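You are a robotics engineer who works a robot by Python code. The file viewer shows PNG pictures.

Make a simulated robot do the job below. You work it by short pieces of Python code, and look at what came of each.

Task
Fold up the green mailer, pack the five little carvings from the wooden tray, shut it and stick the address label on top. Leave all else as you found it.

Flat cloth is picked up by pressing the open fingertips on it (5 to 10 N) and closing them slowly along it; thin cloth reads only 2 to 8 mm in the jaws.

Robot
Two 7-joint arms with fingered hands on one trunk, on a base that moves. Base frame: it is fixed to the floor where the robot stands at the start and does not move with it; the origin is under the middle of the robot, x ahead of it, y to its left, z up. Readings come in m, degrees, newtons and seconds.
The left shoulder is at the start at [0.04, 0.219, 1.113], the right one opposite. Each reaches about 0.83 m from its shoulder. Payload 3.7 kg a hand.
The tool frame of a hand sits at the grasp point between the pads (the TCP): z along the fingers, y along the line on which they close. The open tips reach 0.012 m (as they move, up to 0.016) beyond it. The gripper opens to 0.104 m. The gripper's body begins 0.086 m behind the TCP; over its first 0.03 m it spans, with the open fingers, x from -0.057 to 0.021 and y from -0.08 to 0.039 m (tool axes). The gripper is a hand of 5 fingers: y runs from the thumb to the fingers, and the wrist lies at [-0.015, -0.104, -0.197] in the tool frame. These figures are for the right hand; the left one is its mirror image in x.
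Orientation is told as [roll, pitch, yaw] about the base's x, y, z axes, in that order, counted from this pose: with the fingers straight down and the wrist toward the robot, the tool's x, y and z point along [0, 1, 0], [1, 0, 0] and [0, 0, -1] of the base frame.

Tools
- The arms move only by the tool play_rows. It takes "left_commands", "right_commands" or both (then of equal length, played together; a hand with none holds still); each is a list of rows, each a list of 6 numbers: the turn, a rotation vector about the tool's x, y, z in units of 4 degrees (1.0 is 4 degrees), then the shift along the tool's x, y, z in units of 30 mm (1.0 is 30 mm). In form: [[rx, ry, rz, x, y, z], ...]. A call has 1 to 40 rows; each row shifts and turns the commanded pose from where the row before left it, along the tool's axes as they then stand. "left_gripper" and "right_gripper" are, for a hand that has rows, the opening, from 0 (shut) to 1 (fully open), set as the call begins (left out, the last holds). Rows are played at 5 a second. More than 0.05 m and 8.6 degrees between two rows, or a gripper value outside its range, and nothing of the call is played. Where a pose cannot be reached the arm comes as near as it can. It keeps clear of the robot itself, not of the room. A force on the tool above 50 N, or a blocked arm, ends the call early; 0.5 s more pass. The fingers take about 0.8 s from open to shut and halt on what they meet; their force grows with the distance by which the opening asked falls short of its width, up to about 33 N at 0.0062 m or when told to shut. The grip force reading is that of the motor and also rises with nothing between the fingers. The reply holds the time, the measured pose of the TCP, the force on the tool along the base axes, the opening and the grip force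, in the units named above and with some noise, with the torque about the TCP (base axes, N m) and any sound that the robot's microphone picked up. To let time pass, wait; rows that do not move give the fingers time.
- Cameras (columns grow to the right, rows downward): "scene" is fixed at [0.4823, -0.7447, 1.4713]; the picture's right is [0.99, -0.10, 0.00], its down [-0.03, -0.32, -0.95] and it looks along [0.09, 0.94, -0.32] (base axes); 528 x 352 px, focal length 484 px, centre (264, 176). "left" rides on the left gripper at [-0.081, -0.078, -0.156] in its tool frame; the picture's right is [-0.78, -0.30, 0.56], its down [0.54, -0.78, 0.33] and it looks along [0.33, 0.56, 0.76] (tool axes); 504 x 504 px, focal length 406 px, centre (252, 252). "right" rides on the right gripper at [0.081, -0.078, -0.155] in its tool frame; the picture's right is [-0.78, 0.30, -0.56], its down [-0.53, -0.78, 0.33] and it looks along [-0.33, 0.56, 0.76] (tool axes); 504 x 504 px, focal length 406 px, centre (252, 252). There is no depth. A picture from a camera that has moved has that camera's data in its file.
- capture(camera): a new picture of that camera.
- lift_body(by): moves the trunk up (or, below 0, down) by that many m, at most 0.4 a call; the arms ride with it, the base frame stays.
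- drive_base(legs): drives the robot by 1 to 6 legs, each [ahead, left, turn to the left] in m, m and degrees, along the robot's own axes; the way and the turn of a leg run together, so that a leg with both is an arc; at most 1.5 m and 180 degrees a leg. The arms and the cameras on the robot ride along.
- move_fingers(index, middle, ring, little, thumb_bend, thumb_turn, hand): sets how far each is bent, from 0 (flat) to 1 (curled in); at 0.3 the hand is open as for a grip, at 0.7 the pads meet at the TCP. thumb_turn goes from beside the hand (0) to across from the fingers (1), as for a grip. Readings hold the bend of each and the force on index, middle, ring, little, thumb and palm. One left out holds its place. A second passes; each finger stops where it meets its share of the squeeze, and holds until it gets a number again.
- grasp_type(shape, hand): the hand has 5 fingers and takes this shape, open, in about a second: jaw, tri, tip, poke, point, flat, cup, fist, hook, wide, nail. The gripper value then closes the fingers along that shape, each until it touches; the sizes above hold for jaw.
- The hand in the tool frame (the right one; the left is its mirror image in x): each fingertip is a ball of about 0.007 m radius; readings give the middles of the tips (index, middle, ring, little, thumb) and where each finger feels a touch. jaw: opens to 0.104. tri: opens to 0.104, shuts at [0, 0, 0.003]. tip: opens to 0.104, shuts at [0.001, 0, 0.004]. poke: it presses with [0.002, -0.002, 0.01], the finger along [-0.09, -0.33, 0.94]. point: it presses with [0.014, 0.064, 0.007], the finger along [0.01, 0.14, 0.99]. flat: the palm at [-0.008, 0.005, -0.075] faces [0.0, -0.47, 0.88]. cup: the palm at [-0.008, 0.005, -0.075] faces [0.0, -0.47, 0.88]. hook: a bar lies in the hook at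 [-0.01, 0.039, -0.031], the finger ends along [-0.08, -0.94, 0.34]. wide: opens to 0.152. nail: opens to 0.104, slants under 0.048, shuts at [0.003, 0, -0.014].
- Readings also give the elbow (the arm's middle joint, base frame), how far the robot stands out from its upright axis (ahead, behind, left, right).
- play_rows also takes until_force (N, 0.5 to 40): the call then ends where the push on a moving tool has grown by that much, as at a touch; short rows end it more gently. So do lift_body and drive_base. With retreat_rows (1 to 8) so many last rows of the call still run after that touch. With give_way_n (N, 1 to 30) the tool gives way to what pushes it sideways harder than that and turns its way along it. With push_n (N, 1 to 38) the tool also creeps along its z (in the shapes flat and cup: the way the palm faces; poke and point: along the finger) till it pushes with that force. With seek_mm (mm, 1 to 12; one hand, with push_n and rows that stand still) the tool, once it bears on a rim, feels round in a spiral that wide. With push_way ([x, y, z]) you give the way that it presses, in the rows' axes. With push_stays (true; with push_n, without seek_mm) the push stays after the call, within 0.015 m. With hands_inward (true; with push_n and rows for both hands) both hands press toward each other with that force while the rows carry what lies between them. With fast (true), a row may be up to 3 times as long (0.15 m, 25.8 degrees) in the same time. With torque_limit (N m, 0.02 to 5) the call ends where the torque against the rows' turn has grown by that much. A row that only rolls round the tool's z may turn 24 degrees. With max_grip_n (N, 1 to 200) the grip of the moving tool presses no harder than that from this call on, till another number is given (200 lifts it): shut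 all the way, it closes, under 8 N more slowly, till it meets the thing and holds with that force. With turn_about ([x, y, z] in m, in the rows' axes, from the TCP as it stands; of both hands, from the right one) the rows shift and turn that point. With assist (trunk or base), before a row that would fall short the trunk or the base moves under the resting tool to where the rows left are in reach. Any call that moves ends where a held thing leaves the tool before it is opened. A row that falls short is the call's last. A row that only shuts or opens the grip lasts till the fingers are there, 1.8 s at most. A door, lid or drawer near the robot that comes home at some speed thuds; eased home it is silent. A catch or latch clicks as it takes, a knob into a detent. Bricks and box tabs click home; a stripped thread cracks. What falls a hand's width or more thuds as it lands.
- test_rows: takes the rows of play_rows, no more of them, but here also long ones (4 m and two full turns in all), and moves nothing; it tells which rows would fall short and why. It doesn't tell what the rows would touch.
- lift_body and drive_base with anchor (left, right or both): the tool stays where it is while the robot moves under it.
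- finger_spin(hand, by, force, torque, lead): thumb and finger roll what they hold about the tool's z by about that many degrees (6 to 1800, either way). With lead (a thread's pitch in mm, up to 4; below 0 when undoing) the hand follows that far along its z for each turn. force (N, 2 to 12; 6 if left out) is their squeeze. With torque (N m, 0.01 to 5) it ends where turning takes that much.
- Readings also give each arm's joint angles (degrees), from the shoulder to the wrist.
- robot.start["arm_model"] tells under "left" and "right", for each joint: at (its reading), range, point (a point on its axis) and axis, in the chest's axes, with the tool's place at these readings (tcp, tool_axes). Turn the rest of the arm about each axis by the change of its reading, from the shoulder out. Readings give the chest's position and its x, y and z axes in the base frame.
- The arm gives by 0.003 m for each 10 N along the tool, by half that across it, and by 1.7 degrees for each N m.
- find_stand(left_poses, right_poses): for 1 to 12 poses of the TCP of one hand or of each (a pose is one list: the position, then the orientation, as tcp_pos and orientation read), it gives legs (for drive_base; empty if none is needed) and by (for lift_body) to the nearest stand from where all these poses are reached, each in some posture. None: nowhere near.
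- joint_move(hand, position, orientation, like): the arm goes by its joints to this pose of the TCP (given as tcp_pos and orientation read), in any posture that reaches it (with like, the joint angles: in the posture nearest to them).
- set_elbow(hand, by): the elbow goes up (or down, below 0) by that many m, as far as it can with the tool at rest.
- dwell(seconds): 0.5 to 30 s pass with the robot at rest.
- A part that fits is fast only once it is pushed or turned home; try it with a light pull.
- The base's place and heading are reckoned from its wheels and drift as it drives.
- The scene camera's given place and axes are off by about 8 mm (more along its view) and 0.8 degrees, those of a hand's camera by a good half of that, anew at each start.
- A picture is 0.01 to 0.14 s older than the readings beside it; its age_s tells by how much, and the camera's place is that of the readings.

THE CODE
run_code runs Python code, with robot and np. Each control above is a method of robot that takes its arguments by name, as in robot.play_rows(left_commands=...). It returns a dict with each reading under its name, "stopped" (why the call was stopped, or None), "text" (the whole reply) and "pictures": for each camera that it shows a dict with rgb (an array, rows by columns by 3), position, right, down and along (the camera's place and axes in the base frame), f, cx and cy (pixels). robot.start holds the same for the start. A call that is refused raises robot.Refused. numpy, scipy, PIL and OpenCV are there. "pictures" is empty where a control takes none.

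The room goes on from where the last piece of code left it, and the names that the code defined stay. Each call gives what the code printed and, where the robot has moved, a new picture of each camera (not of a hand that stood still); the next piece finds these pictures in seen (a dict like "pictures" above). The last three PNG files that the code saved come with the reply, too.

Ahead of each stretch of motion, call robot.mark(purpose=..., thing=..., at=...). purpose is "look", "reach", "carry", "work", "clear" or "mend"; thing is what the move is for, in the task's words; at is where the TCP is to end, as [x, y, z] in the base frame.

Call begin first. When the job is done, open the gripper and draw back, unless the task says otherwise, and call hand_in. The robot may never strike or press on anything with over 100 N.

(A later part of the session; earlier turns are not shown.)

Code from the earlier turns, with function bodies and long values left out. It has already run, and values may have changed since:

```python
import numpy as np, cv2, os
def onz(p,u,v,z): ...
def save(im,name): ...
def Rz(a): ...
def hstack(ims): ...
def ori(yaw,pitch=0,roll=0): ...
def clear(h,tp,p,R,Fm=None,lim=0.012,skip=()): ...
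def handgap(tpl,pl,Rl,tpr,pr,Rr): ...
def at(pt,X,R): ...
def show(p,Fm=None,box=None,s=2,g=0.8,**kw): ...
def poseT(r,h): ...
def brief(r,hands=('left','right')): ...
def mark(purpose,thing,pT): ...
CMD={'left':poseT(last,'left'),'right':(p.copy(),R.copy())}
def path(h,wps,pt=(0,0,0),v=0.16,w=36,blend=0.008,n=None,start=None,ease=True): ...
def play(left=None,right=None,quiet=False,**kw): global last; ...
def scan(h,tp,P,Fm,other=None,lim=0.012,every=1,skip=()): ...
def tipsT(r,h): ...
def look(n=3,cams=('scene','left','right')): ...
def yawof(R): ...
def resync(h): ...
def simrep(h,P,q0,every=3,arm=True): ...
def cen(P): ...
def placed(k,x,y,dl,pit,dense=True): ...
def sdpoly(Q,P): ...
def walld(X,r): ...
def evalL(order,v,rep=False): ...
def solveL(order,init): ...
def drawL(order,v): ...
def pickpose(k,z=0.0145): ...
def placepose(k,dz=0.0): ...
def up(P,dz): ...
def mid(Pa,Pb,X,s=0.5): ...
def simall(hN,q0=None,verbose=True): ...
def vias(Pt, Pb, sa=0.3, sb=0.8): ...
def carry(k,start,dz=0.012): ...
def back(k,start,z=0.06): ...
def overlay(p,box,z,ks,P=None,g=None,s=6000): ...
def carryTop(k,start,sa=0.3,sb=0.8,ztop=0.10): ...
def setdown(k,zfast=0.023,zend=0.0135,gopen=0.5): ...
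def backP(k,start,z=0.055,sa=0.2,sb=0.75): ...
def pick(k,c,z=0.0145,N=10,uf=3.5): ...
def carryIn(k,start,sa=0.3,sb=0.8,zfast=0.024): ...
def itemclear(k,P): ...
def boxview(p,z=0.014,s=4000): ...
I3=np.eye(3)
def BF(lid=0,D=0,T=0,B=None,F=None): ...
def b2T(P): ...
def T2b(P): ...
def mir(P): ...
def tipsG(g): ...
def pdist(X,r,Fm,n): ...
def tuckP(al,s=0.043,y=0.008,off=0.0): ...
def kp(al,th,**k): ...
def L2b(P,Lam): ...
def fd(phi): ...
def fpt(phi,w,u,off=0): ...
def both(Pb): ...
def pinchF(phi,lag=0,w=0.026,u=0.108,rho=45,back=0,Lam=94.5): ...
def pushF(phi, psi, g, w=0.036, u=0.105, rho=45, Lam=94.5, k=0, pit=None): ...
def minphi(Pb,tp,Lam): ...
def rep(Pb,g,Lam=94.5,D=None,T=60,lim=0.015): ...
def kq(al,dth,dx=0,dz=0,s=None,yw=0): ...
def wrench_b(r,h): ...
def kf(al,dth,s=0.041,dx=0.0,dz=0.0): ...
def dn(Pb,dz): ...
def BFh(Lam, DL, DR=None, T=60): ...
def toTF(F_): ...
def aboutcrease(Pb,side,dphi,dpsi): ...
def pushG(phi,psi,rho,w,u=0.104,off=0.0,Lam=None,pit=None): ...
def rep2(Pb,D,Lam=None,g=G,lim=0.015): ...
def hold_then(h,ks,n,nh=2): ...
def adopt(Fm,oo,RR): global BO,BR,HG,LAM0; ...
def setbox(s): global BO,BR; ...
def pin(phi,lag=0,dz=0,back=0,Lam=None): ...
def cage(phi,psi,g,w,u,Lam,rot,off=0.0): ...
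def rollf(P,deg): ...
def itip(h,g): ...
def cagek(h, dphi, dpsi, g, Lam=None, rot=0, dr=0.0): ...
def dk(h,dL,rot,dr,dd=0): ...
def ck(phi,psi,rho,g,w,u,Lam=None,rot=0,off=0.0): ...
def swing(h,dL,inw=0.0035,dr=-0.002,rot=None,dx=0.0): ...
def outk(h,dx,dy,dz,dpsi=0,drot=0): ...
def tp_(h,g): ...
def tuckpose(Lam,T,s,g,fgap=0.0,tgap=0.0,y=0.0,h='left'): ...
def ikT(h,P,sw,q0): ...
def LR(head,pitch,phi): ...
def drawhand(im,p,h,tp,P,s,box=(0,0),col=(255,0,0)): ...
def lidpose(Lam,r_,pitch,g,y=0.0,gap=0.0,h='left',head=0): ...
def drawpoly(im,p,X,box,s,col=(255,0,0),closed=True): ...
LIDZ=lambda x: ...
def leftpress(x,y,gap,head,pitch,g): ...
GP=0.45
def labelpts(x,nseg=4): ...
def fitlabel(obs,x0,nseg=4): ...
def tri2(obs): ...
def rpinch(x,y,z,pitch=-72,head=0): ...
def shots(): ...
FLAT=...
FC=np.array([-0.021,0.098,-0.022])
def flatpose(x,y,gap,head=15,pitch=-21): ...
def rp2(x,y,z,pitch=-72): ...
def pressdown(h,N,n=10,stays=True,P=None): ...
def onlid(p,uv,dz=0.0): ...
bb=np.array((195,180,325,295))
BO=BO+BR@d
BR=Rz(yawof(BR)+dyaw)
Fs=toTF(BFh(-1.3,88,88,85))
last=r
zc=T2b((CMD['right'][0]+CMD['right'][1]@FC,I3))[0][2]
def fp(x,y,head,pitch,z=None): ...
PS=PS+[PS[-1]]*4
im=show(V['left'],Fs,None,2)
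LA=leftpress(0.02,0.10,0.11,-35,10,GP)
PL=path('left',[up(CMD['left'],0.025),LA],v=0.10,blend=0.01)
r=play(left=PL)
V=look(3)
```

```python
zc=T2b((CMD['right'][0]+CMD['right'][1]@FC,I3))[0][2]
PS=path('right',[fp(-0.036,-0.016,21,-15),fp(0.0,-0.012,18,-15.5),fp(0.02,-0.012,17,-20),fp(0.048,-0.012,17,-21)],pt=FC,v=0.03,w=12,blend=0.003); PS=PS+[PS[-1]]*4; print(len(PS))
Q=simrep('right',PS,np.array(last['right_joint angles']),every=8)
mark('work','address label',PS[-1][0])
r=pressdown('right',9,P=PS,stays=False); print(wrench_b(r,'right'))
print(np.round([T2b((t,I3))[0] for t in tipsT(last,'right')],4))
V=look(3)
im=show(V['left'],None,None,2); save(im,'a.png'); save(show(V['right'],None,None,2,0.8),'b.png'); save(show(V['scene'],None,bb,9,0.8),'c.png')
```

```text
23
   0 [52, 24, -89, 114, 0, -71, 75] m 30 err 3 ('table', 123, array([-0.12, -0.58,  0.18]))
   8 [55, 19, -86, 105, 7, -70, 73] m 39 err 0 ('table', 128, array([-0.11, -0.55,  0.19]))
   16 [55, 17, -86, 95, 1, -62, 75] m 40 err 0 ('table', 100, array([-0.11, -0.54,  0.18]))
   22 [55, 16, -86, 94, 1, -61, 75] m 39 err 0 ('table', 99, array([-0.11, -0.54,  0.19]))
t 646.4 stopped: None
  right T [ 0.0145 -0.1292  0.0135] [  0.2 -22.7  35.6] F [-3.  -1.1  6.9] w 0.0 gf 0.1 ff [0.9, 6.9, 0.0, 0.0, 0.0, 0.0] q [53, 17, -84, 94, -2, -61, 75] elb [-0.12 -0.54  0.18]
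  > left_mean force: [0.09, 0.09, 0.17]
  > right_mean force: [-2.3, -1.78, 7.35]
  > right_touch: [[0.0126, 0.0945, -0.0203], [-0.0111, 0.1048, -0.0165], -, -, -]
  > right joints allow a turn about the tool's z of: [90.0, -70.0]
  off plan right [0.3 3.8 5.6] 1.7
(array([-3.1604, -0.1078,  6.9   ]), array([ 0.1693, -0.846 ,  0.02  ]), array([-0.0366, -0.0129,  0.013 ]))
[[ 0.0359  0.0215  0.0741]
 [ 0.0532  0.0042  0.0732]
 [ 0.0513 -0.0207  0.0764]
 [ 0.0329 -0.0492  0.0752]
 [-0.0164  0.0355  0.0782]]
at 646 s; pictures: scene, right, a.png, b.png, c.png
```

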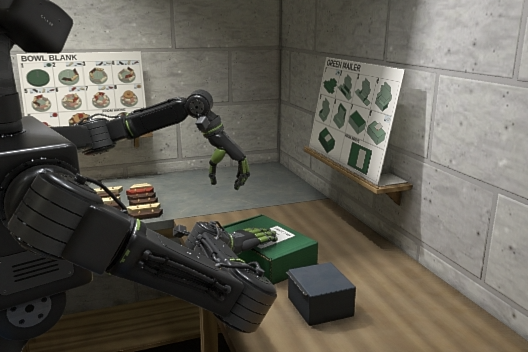

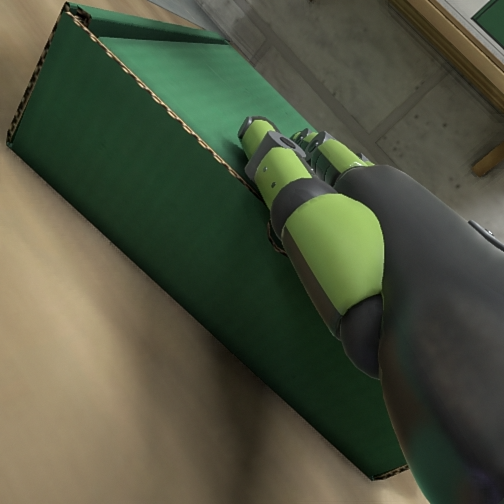

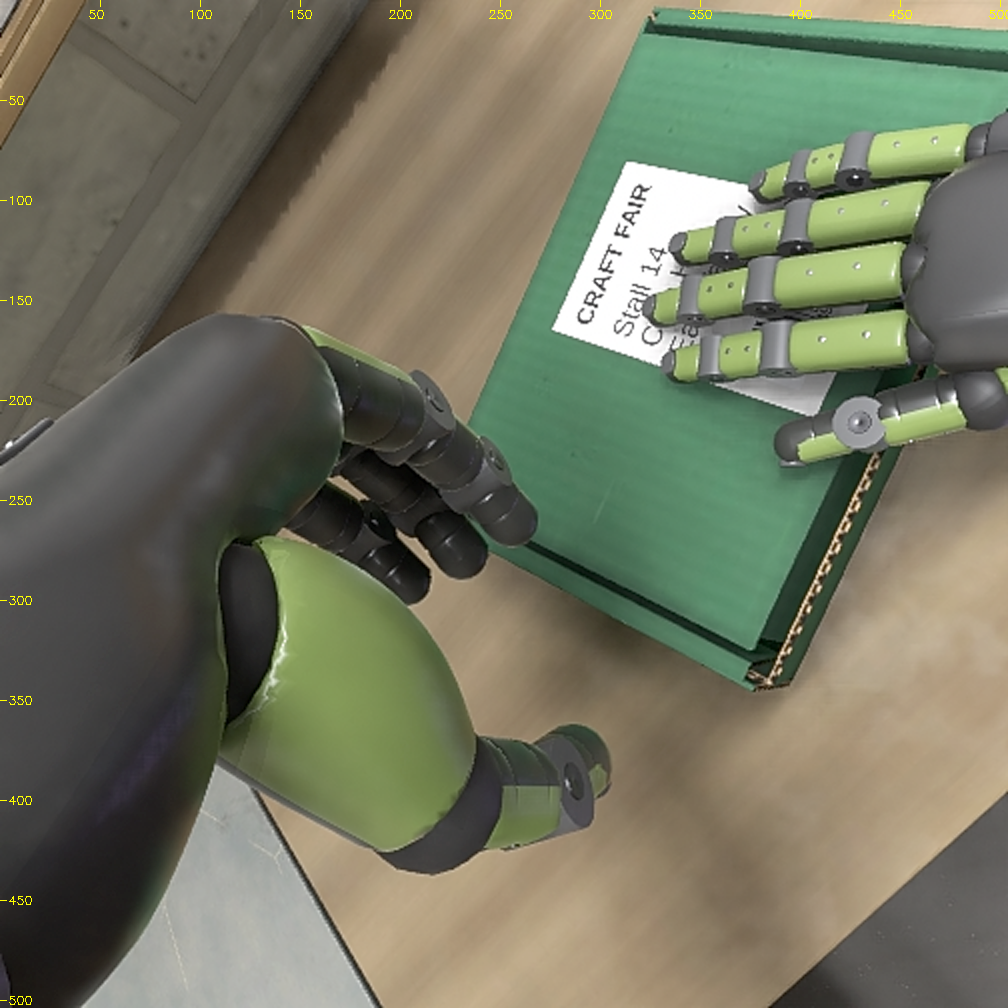

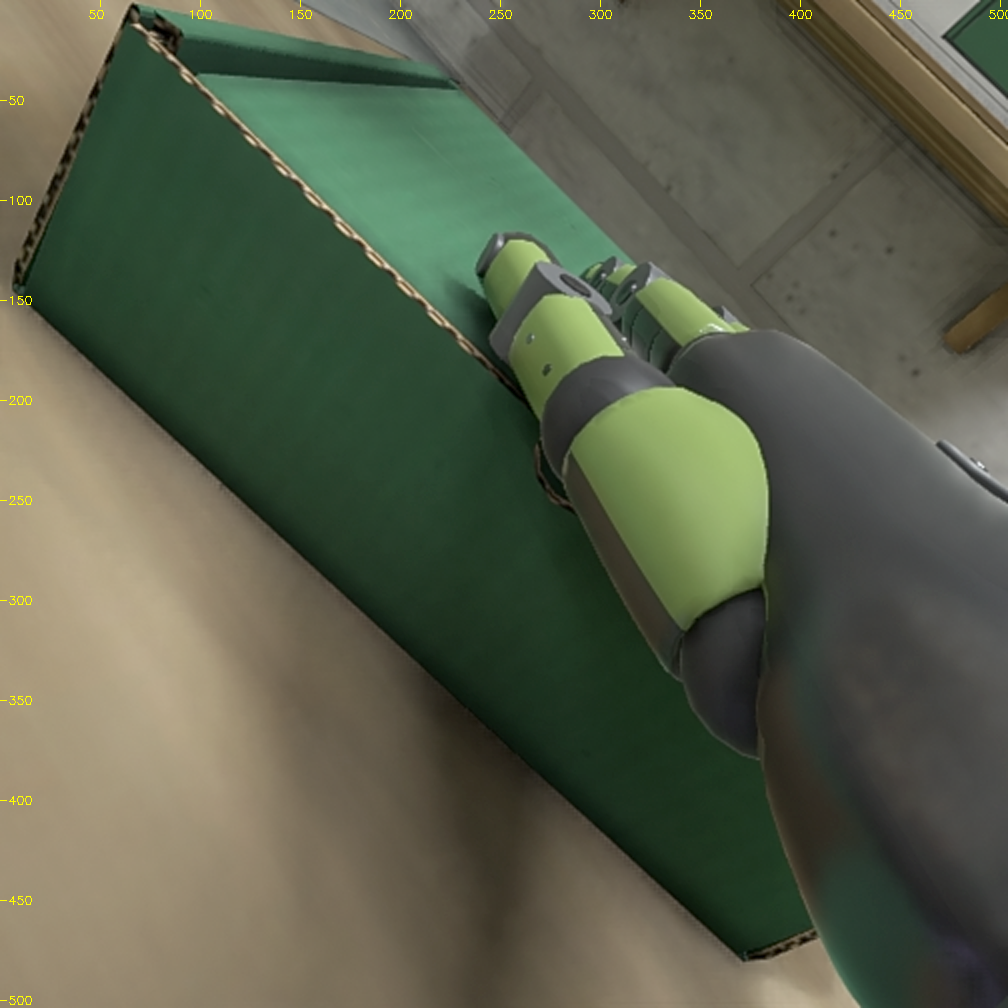

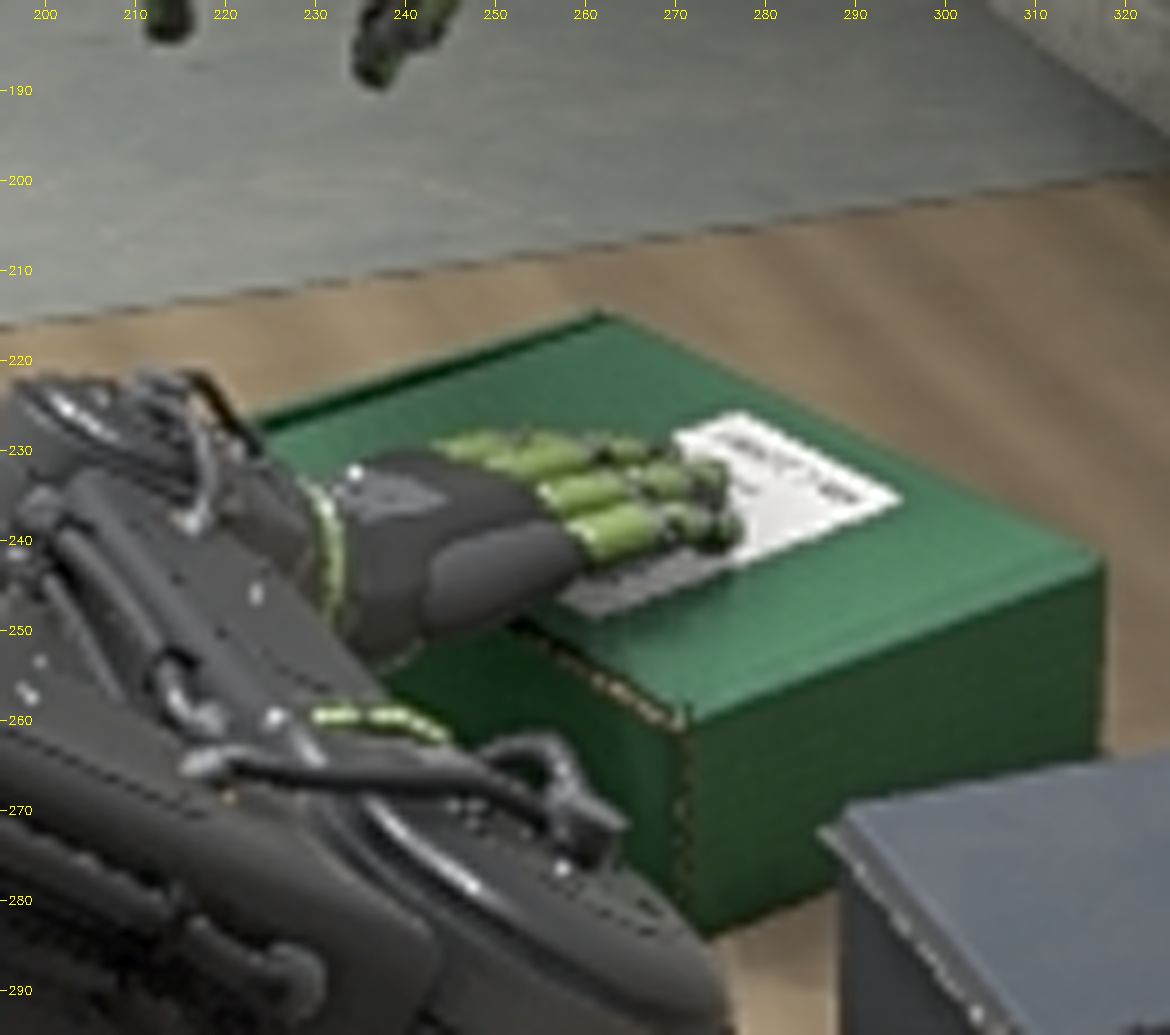

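```python
p=V['left']
save(hstack([show(p,None,(310,0,350,40),12,0.7),show(p,None,(355,310,405,350),12,0.7)]),'a.png')
cs=[T2b((onz(p,*uv,0.0715),I3))[0] for uv in ((327.5,3.5),(376,344.5),(500,14.5),(244,274))]; print(np.round(cs,4))
for n,uv in (('fr',(312.5,80.5)),('fl',(275.5,165)),('nl',(408.5,207.5))): print(n,np.round(T2b((onz(p,*uv,0.069),I3))[0],4))
```

```text
[[ 0.1145 -0.1211  0.071 ]
 [-0.0345  0.1169  0.071 ]
 [-0.0192 -0.1201  0.071 ]
 [ 0.0841  0.1152  0.071 ]]
fr [ 0.0993 -0.0557  0.0685]
fl [0.0999 0.0206 0.0685]
nl [-0.0159  0.021   0.0685]
at 646 s; pictures: a.png
```

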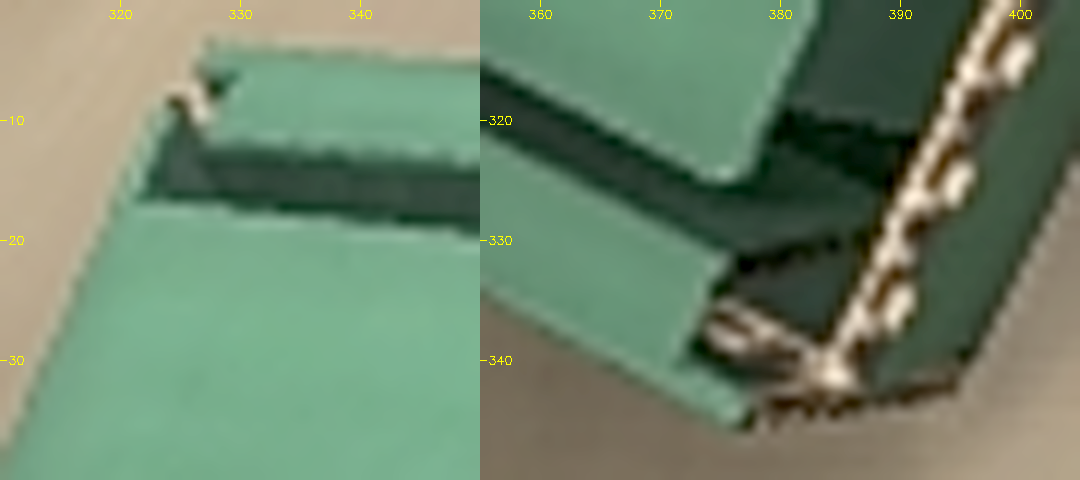

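```python
BO=BO+BR@np.array([0.040,-0.002,0]); BR=Rz(yawof(BR)-0.4); Fs=toTF(BFh(-2.5,88,88,85))
fc=T2b((CMD['right'][0]+CMD['right'][1]@FC,I3))[0]; print(fc)
PD=path('right',[fp(fc[0]+0.002,fc[1],17,-21,0.083),fp(0.043,-0.014,17,-21,0.084),fp(0.043,-0.014,17,-21,0.078)],pt=FC,v=0.05,blend=0.004); print(len(PD))
mark('work','address label',fp(0.043,-0.014,17,-21,0.074)[0])
r=play(right=PD,quiet=True)
r=pressdown('right',11,12,stays=False); print(wrench_b(r,'right'))
print(np.round([T2b((t,I3))[0] for t in tipsT(last,'right')],4))
V=look(3,('left','scene'))
im=show(V['left'],None,None,2); save(im,'a.png')
```

```text
[ 0.0081 -0.0099  0.0646]
9
t 651.9 stopped: None
  right T [ 0.0517 -0.1231  0.0124] [ -0.2 -23.7  35.3] F [ 1.1 -0.1 11.9] w 0.0004 gf 0.1 ff [3.8, 5.5, 3.4, 0.0, 0.1, 0.0] q [54, 15, -82, 86, -1, -55, 73] elb [-0.12 -0.53  0.18]
  > left_mean force: [-0.12, 0.13, 0.06]
  > right_mean force: [0.52, -0.09, 7.98]
  > right_touch: [[0.0125, 0.095, -0.0195], [-0.0111, 0.1051, -0.0157], [-0.0322, 0.0965, -0.0191], -, -]
  > right joints allow a turn about the tool's z of: [80.0, -60.0]
  off plan right [  3.2   2.3 -10.4] 2.7
(array([ 1.0363, -0.4195, 11.9   ]), array([ 0.2262, -1.0073, -0.11  ]), array([-0.0394, -0.0172,  0.0119]))
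[[ 0.0317  0.0172  0.0726]
 [ 0.0498 -0.0012  0.0742]
 [ 0.047  -0.0243  0.0736]
 [ 0.029  -0.0534  0.0782]
 [-0.0203  0.0312  0.0774]]
at 652 s; pictures: scene, right, a.png
```

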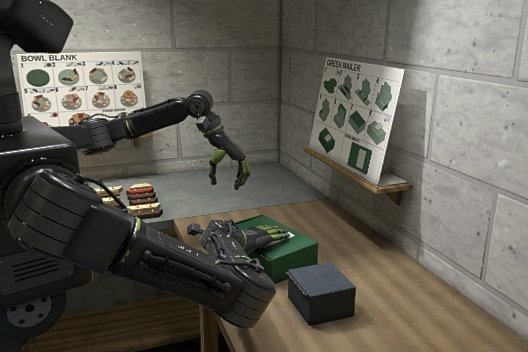

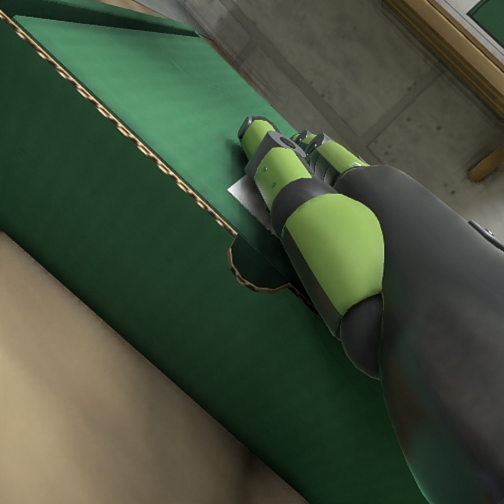

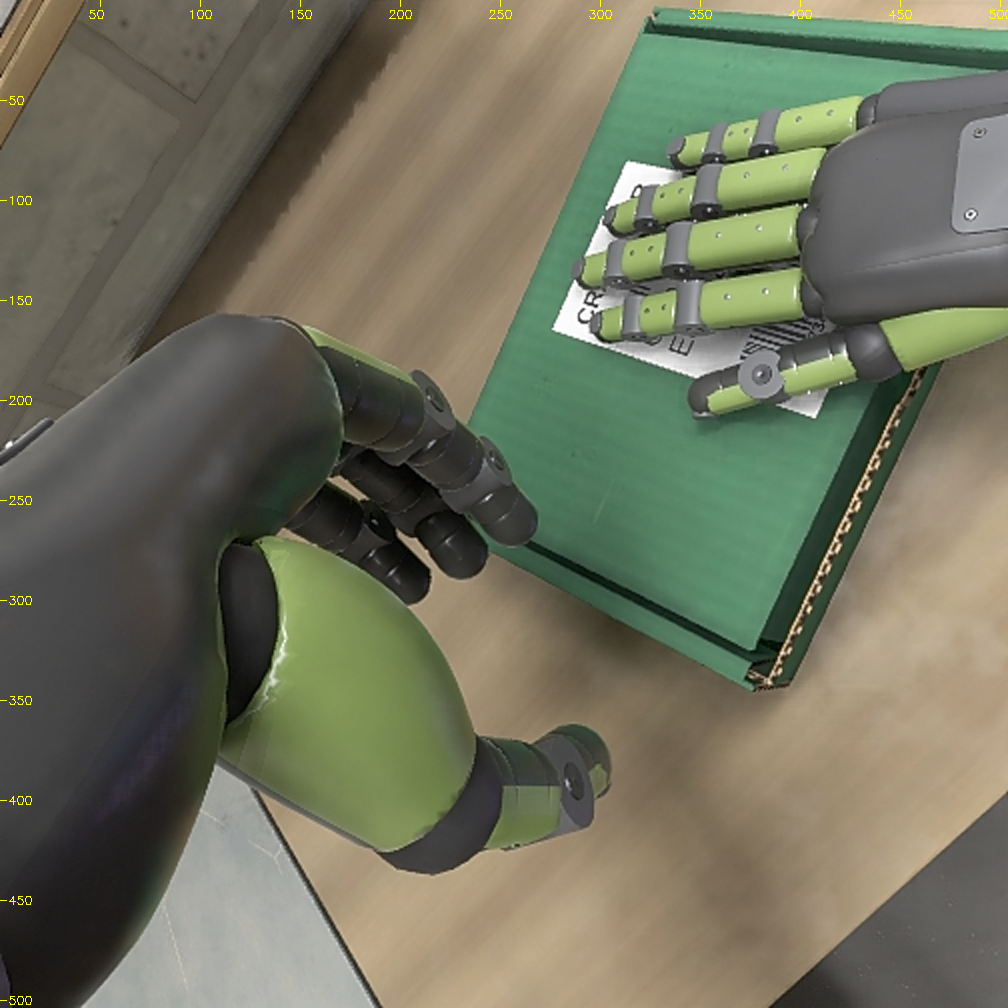

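```python
fc=T2b((CMD['right'][0]+CMD['right'][1]@FC,I3))[0]
E=fp(-0.075,-0.085,24,-21,0.175)
PR=path('right',[fp(fc[0]-0.003,fc[1],17,-21,0.10),E],pt=FC,v=0.11,blend=0.012); print(len(PR))
Q=simrep('right',PR,np.array(last['right_joint angles']),every=4)
scan('right',FLAT,PR[3:],Fs,other=(tp_('left',1),CMD['left']),lim=0.02,every=2)
print(clear('left',tp_('left',1),*CMD['left'],Fs,0.2))
mark('clear','address label',E[0])
r=play(right=PR,left=[CMD['left']]*2,left_gripper=1.0)
V=look(4)
save(show(V['left'],None,(200,0,504,380),3),'a.png'); save(show(V['right'],None,None,2,0.8),'b.png'); save(show(V['scene'],None,(200,190,370,335),8,0.8),'c.png')
```

```text
12
   0 [54, 15, -82, 86, -1, -55, 73] m 38 err 4 ('label', 84, array([-0.12, -0.53,  0.18]))
   4 [58, 20, -80, 99, 8, -63, 68] m 43 err 0 ('label', 122, array([-0.1 , -0.55,  0.2 ]))
   8 [59, 33, -79, 120, 12, -69, 67] m 24 err 0 ('table', 164, array([-0.1 , -0.62,  0.22]))
   11 [60, 39, -78, 129, 15, -70, 66] m 15 err 0 ('table', 177, array([-0.11, -0.65,  0.23]))
table:index 178 base:index 175 F:index 131 B:ring 124 lid:middle 107 T:index 128 eFL:middle 118 eBL:middle 114 DL:middle 108 SL:middle 107 rimL:middle 106 IL:middle 106
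t 655.1 stopped: None
  left T [0.0035 0.0022 0.1923] [  0.1  11.4 -16.6] F [-0.3 -0.8  0.3] w 0.0984 gf 0.0 ff [0.0, 0.1, 0.1, 0.0, 0.1, 0.0] q [77, 39, -62, 86, 74, -83, 8] elb [-0.31  0.13  0.32]
  right T [-0.0355 -0.2387  0.1146] [  0.1 -21.3  41.8] F [ 0.2 -0.3  1.1] w 0.096 gf 0.1 ff [0.1, 0.0, 0.1, 0.1, 0.1, 0.0] q [58, 39, -79, 128, 13, -70, 67] elb [-0.11 -0.65  0.23]
  > left joints allow a turn about the tool's z of: [80.0, -140.0]
  > right joints allow a turn about the tool's z of: [50.0, -60.0]
  off plan left [ 0.1  0.5 -4.5] 1.4
  off plan right [ 1.6  0.5 -5.2] 0.4
at 655 s; pictures: scene, right, left, a.png, b.png, c.png
```

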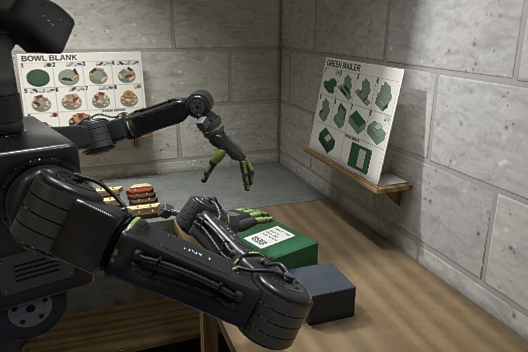

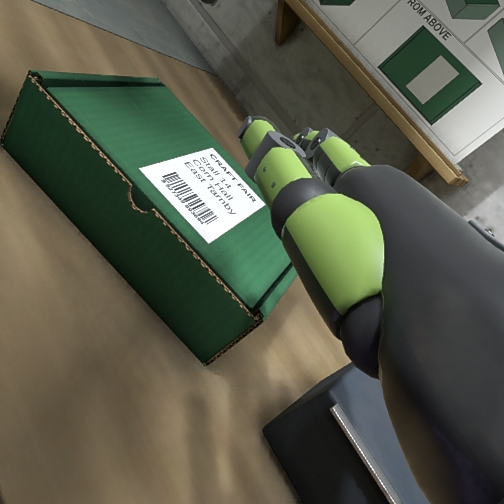

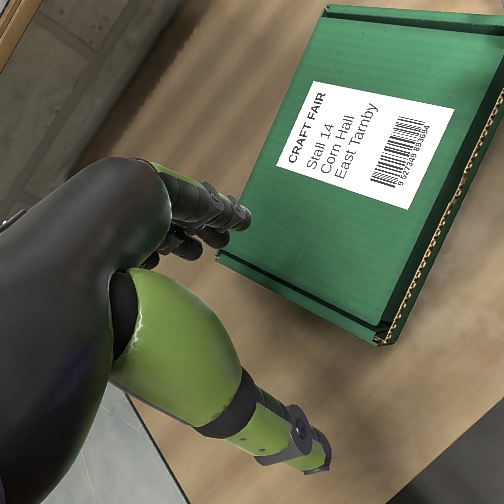

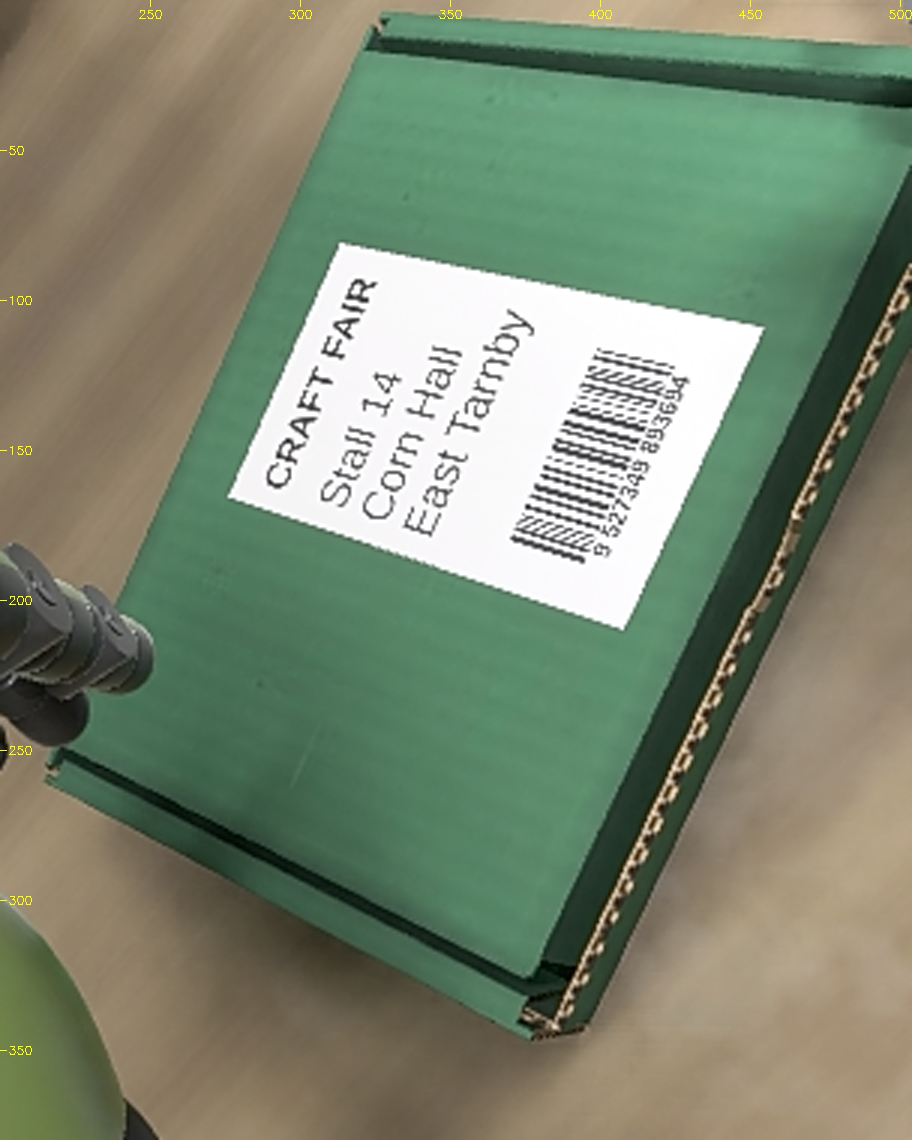

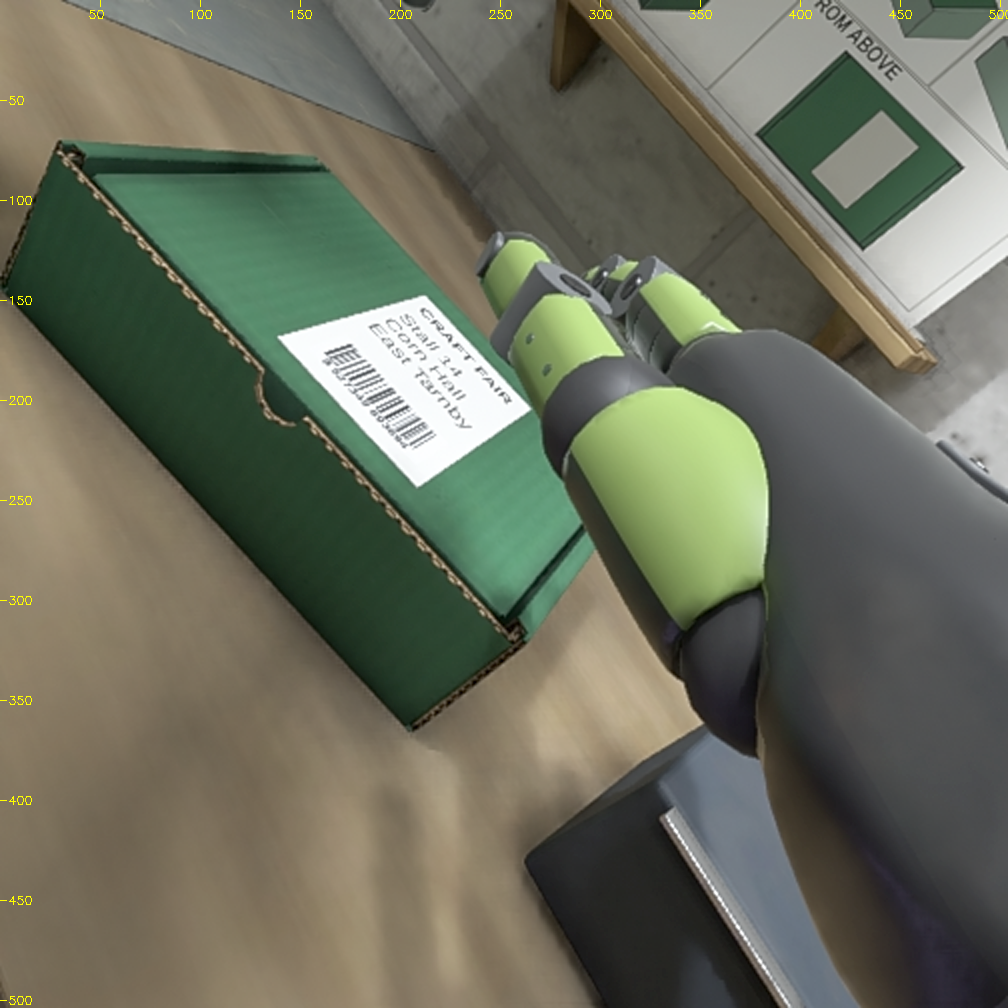

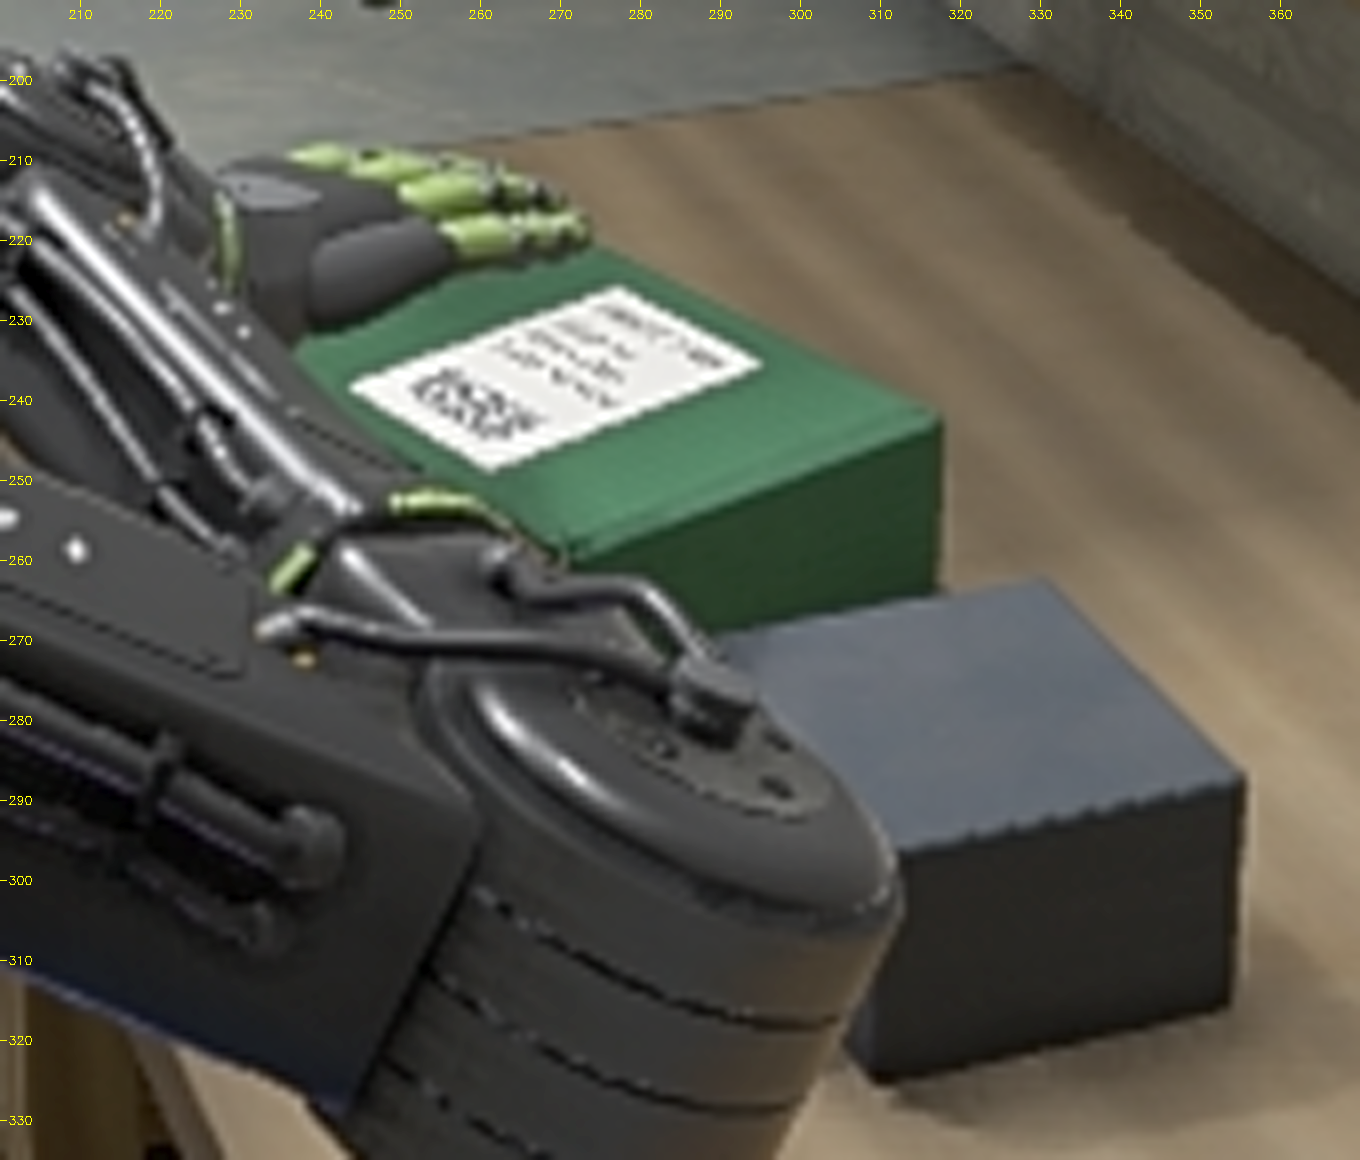

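```python
V0=V
r=robot.dwell(seconds=3); last=r; print([l for l in r['text'].split('\n') if 'sound' in l or 'hear' in l or 'touch' in l])
V=look(4)
for c in ('left','right'):
    d=np.abs(cv2.GaussianBlur(V[c]['rgb'].astype(np.float32),(0,0),1.5)-cv2.GaussianBlur(V0[c]['rgb'].astype(np.float32),(0,0),1.5)).max(2); print(c,'change: 99.9%',np.percentile(d,99.9).round(1),'max',d.max().round(1))
pl,pr=V['left'],V['right']
pts={'label nl':((408,209.5),(138.5,167.5)),'label nr':((454.5,109),(209,243)),'label fl':((275.5,165.3),(213,147.5)),'rim front-left outer':((377,346),(29.5,70.5)),'lid back-left':((221,249),(163,85))}
for n,(a,b) in pts.items():
    X,res=tri2([(pl,np.array(a)),(pr,np.array(b))]); print(n,np.round(T2b((X,I3))[0],4),res)
print('label fr',np.round(T2b((onz(pl,312.8,80.7,0.069),I3))[0],4),'lid right edge',np.round(T2b((onz(pl,400,24.5,0.067),I3))[0],4),'lid left edge',np.round(T2b((onz(pl,300,288,0.067),I3))[0],4))
s0=robot.start['pictures']['scene']['rgb']
save(np.vstack([cv2.resize(np.array(s0,np.uint8),None,fx=2,fy=2),cv2.resize(np.array(V['scene']['rgb'],np.uint8),None,fx=2,fy=2)]),'a.png')
```

```text
[]
left change: 99.9% 12.6 max 19.3
right change: 99.9% 8.2 max 26.9
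label nl [-0.0558  0.0241  0.0654] [array([0.4, 1.6]), array([1.6, 0.5])]
label nr [-0.0557 -0.052   0.0655] [array([0.1, 1.3]), array([1.2, 0.2])]
label fl [0.0596 0.0236 0.0679] [array([0.2, 1.1]), array([0.9, 0.2])]
rim front-left outer [-0.0756  0.1196  0.0668] [array([0.4, 1.2]), array([1.3, 0.7])]
lid back-left [0.0767 0.1085 0.0672] [array([0.4, 1.8]), array([1.6, 0.6])]
label fr [ 0.0597 -0.0535  0.0685] lid right edge [ 0.0086 -0.1089  0.0665] lid left edge [-0.0052  0.1069  0.0665]
at 658 s; pictures: scene, a.png
```

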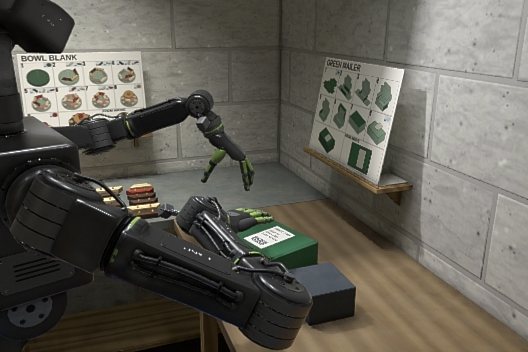

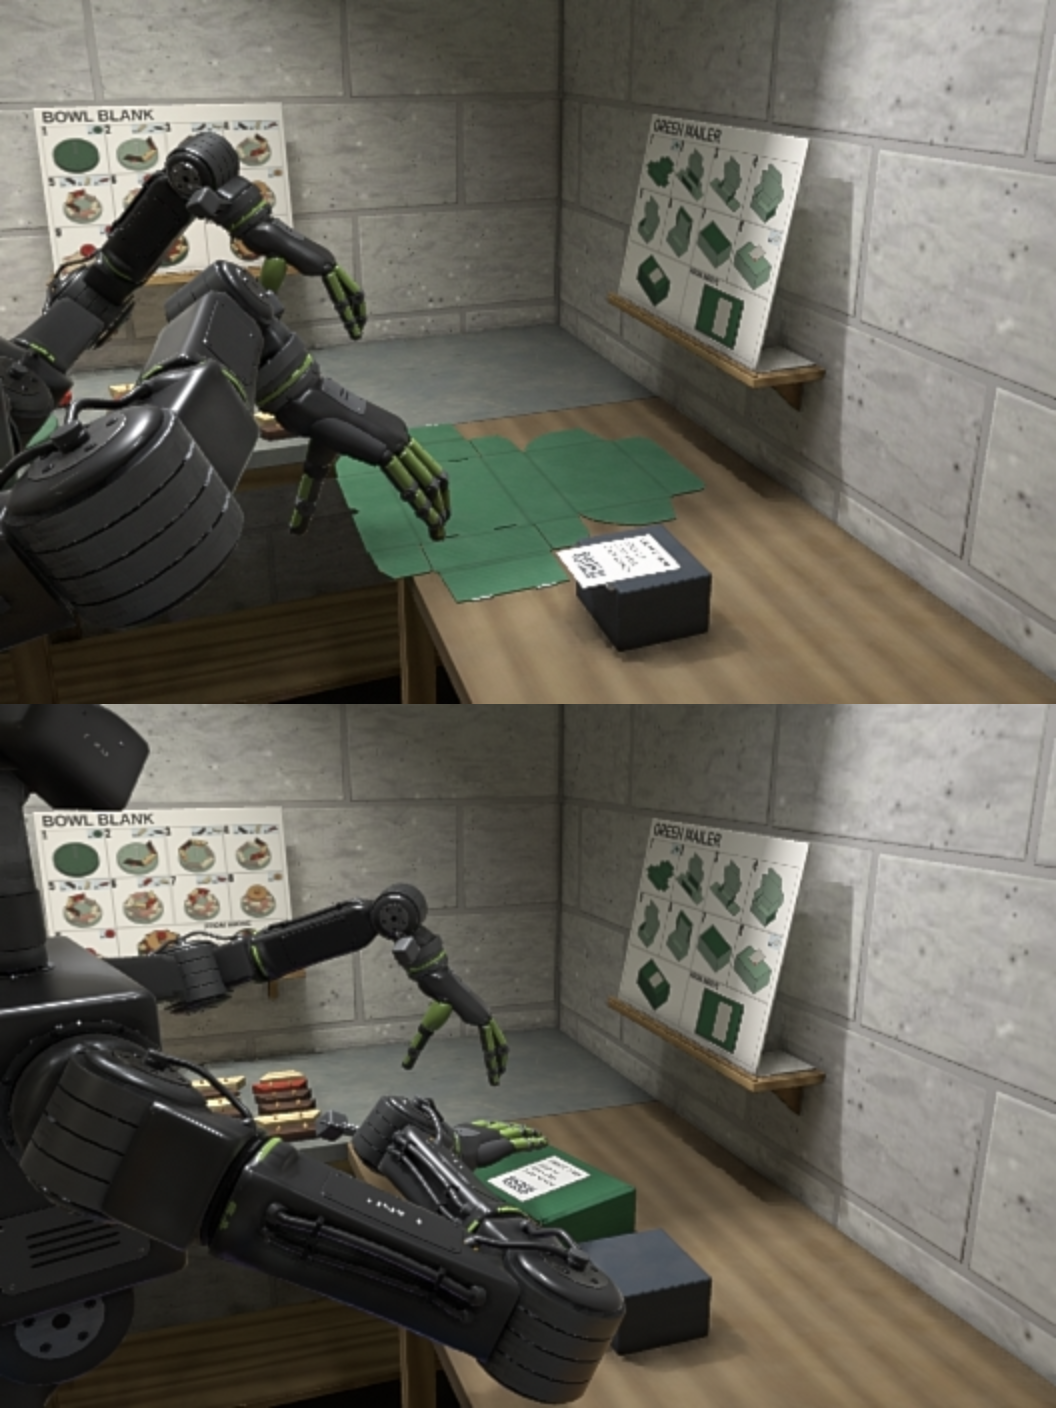

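Request:
hand_in()

```text
Handed in.
```

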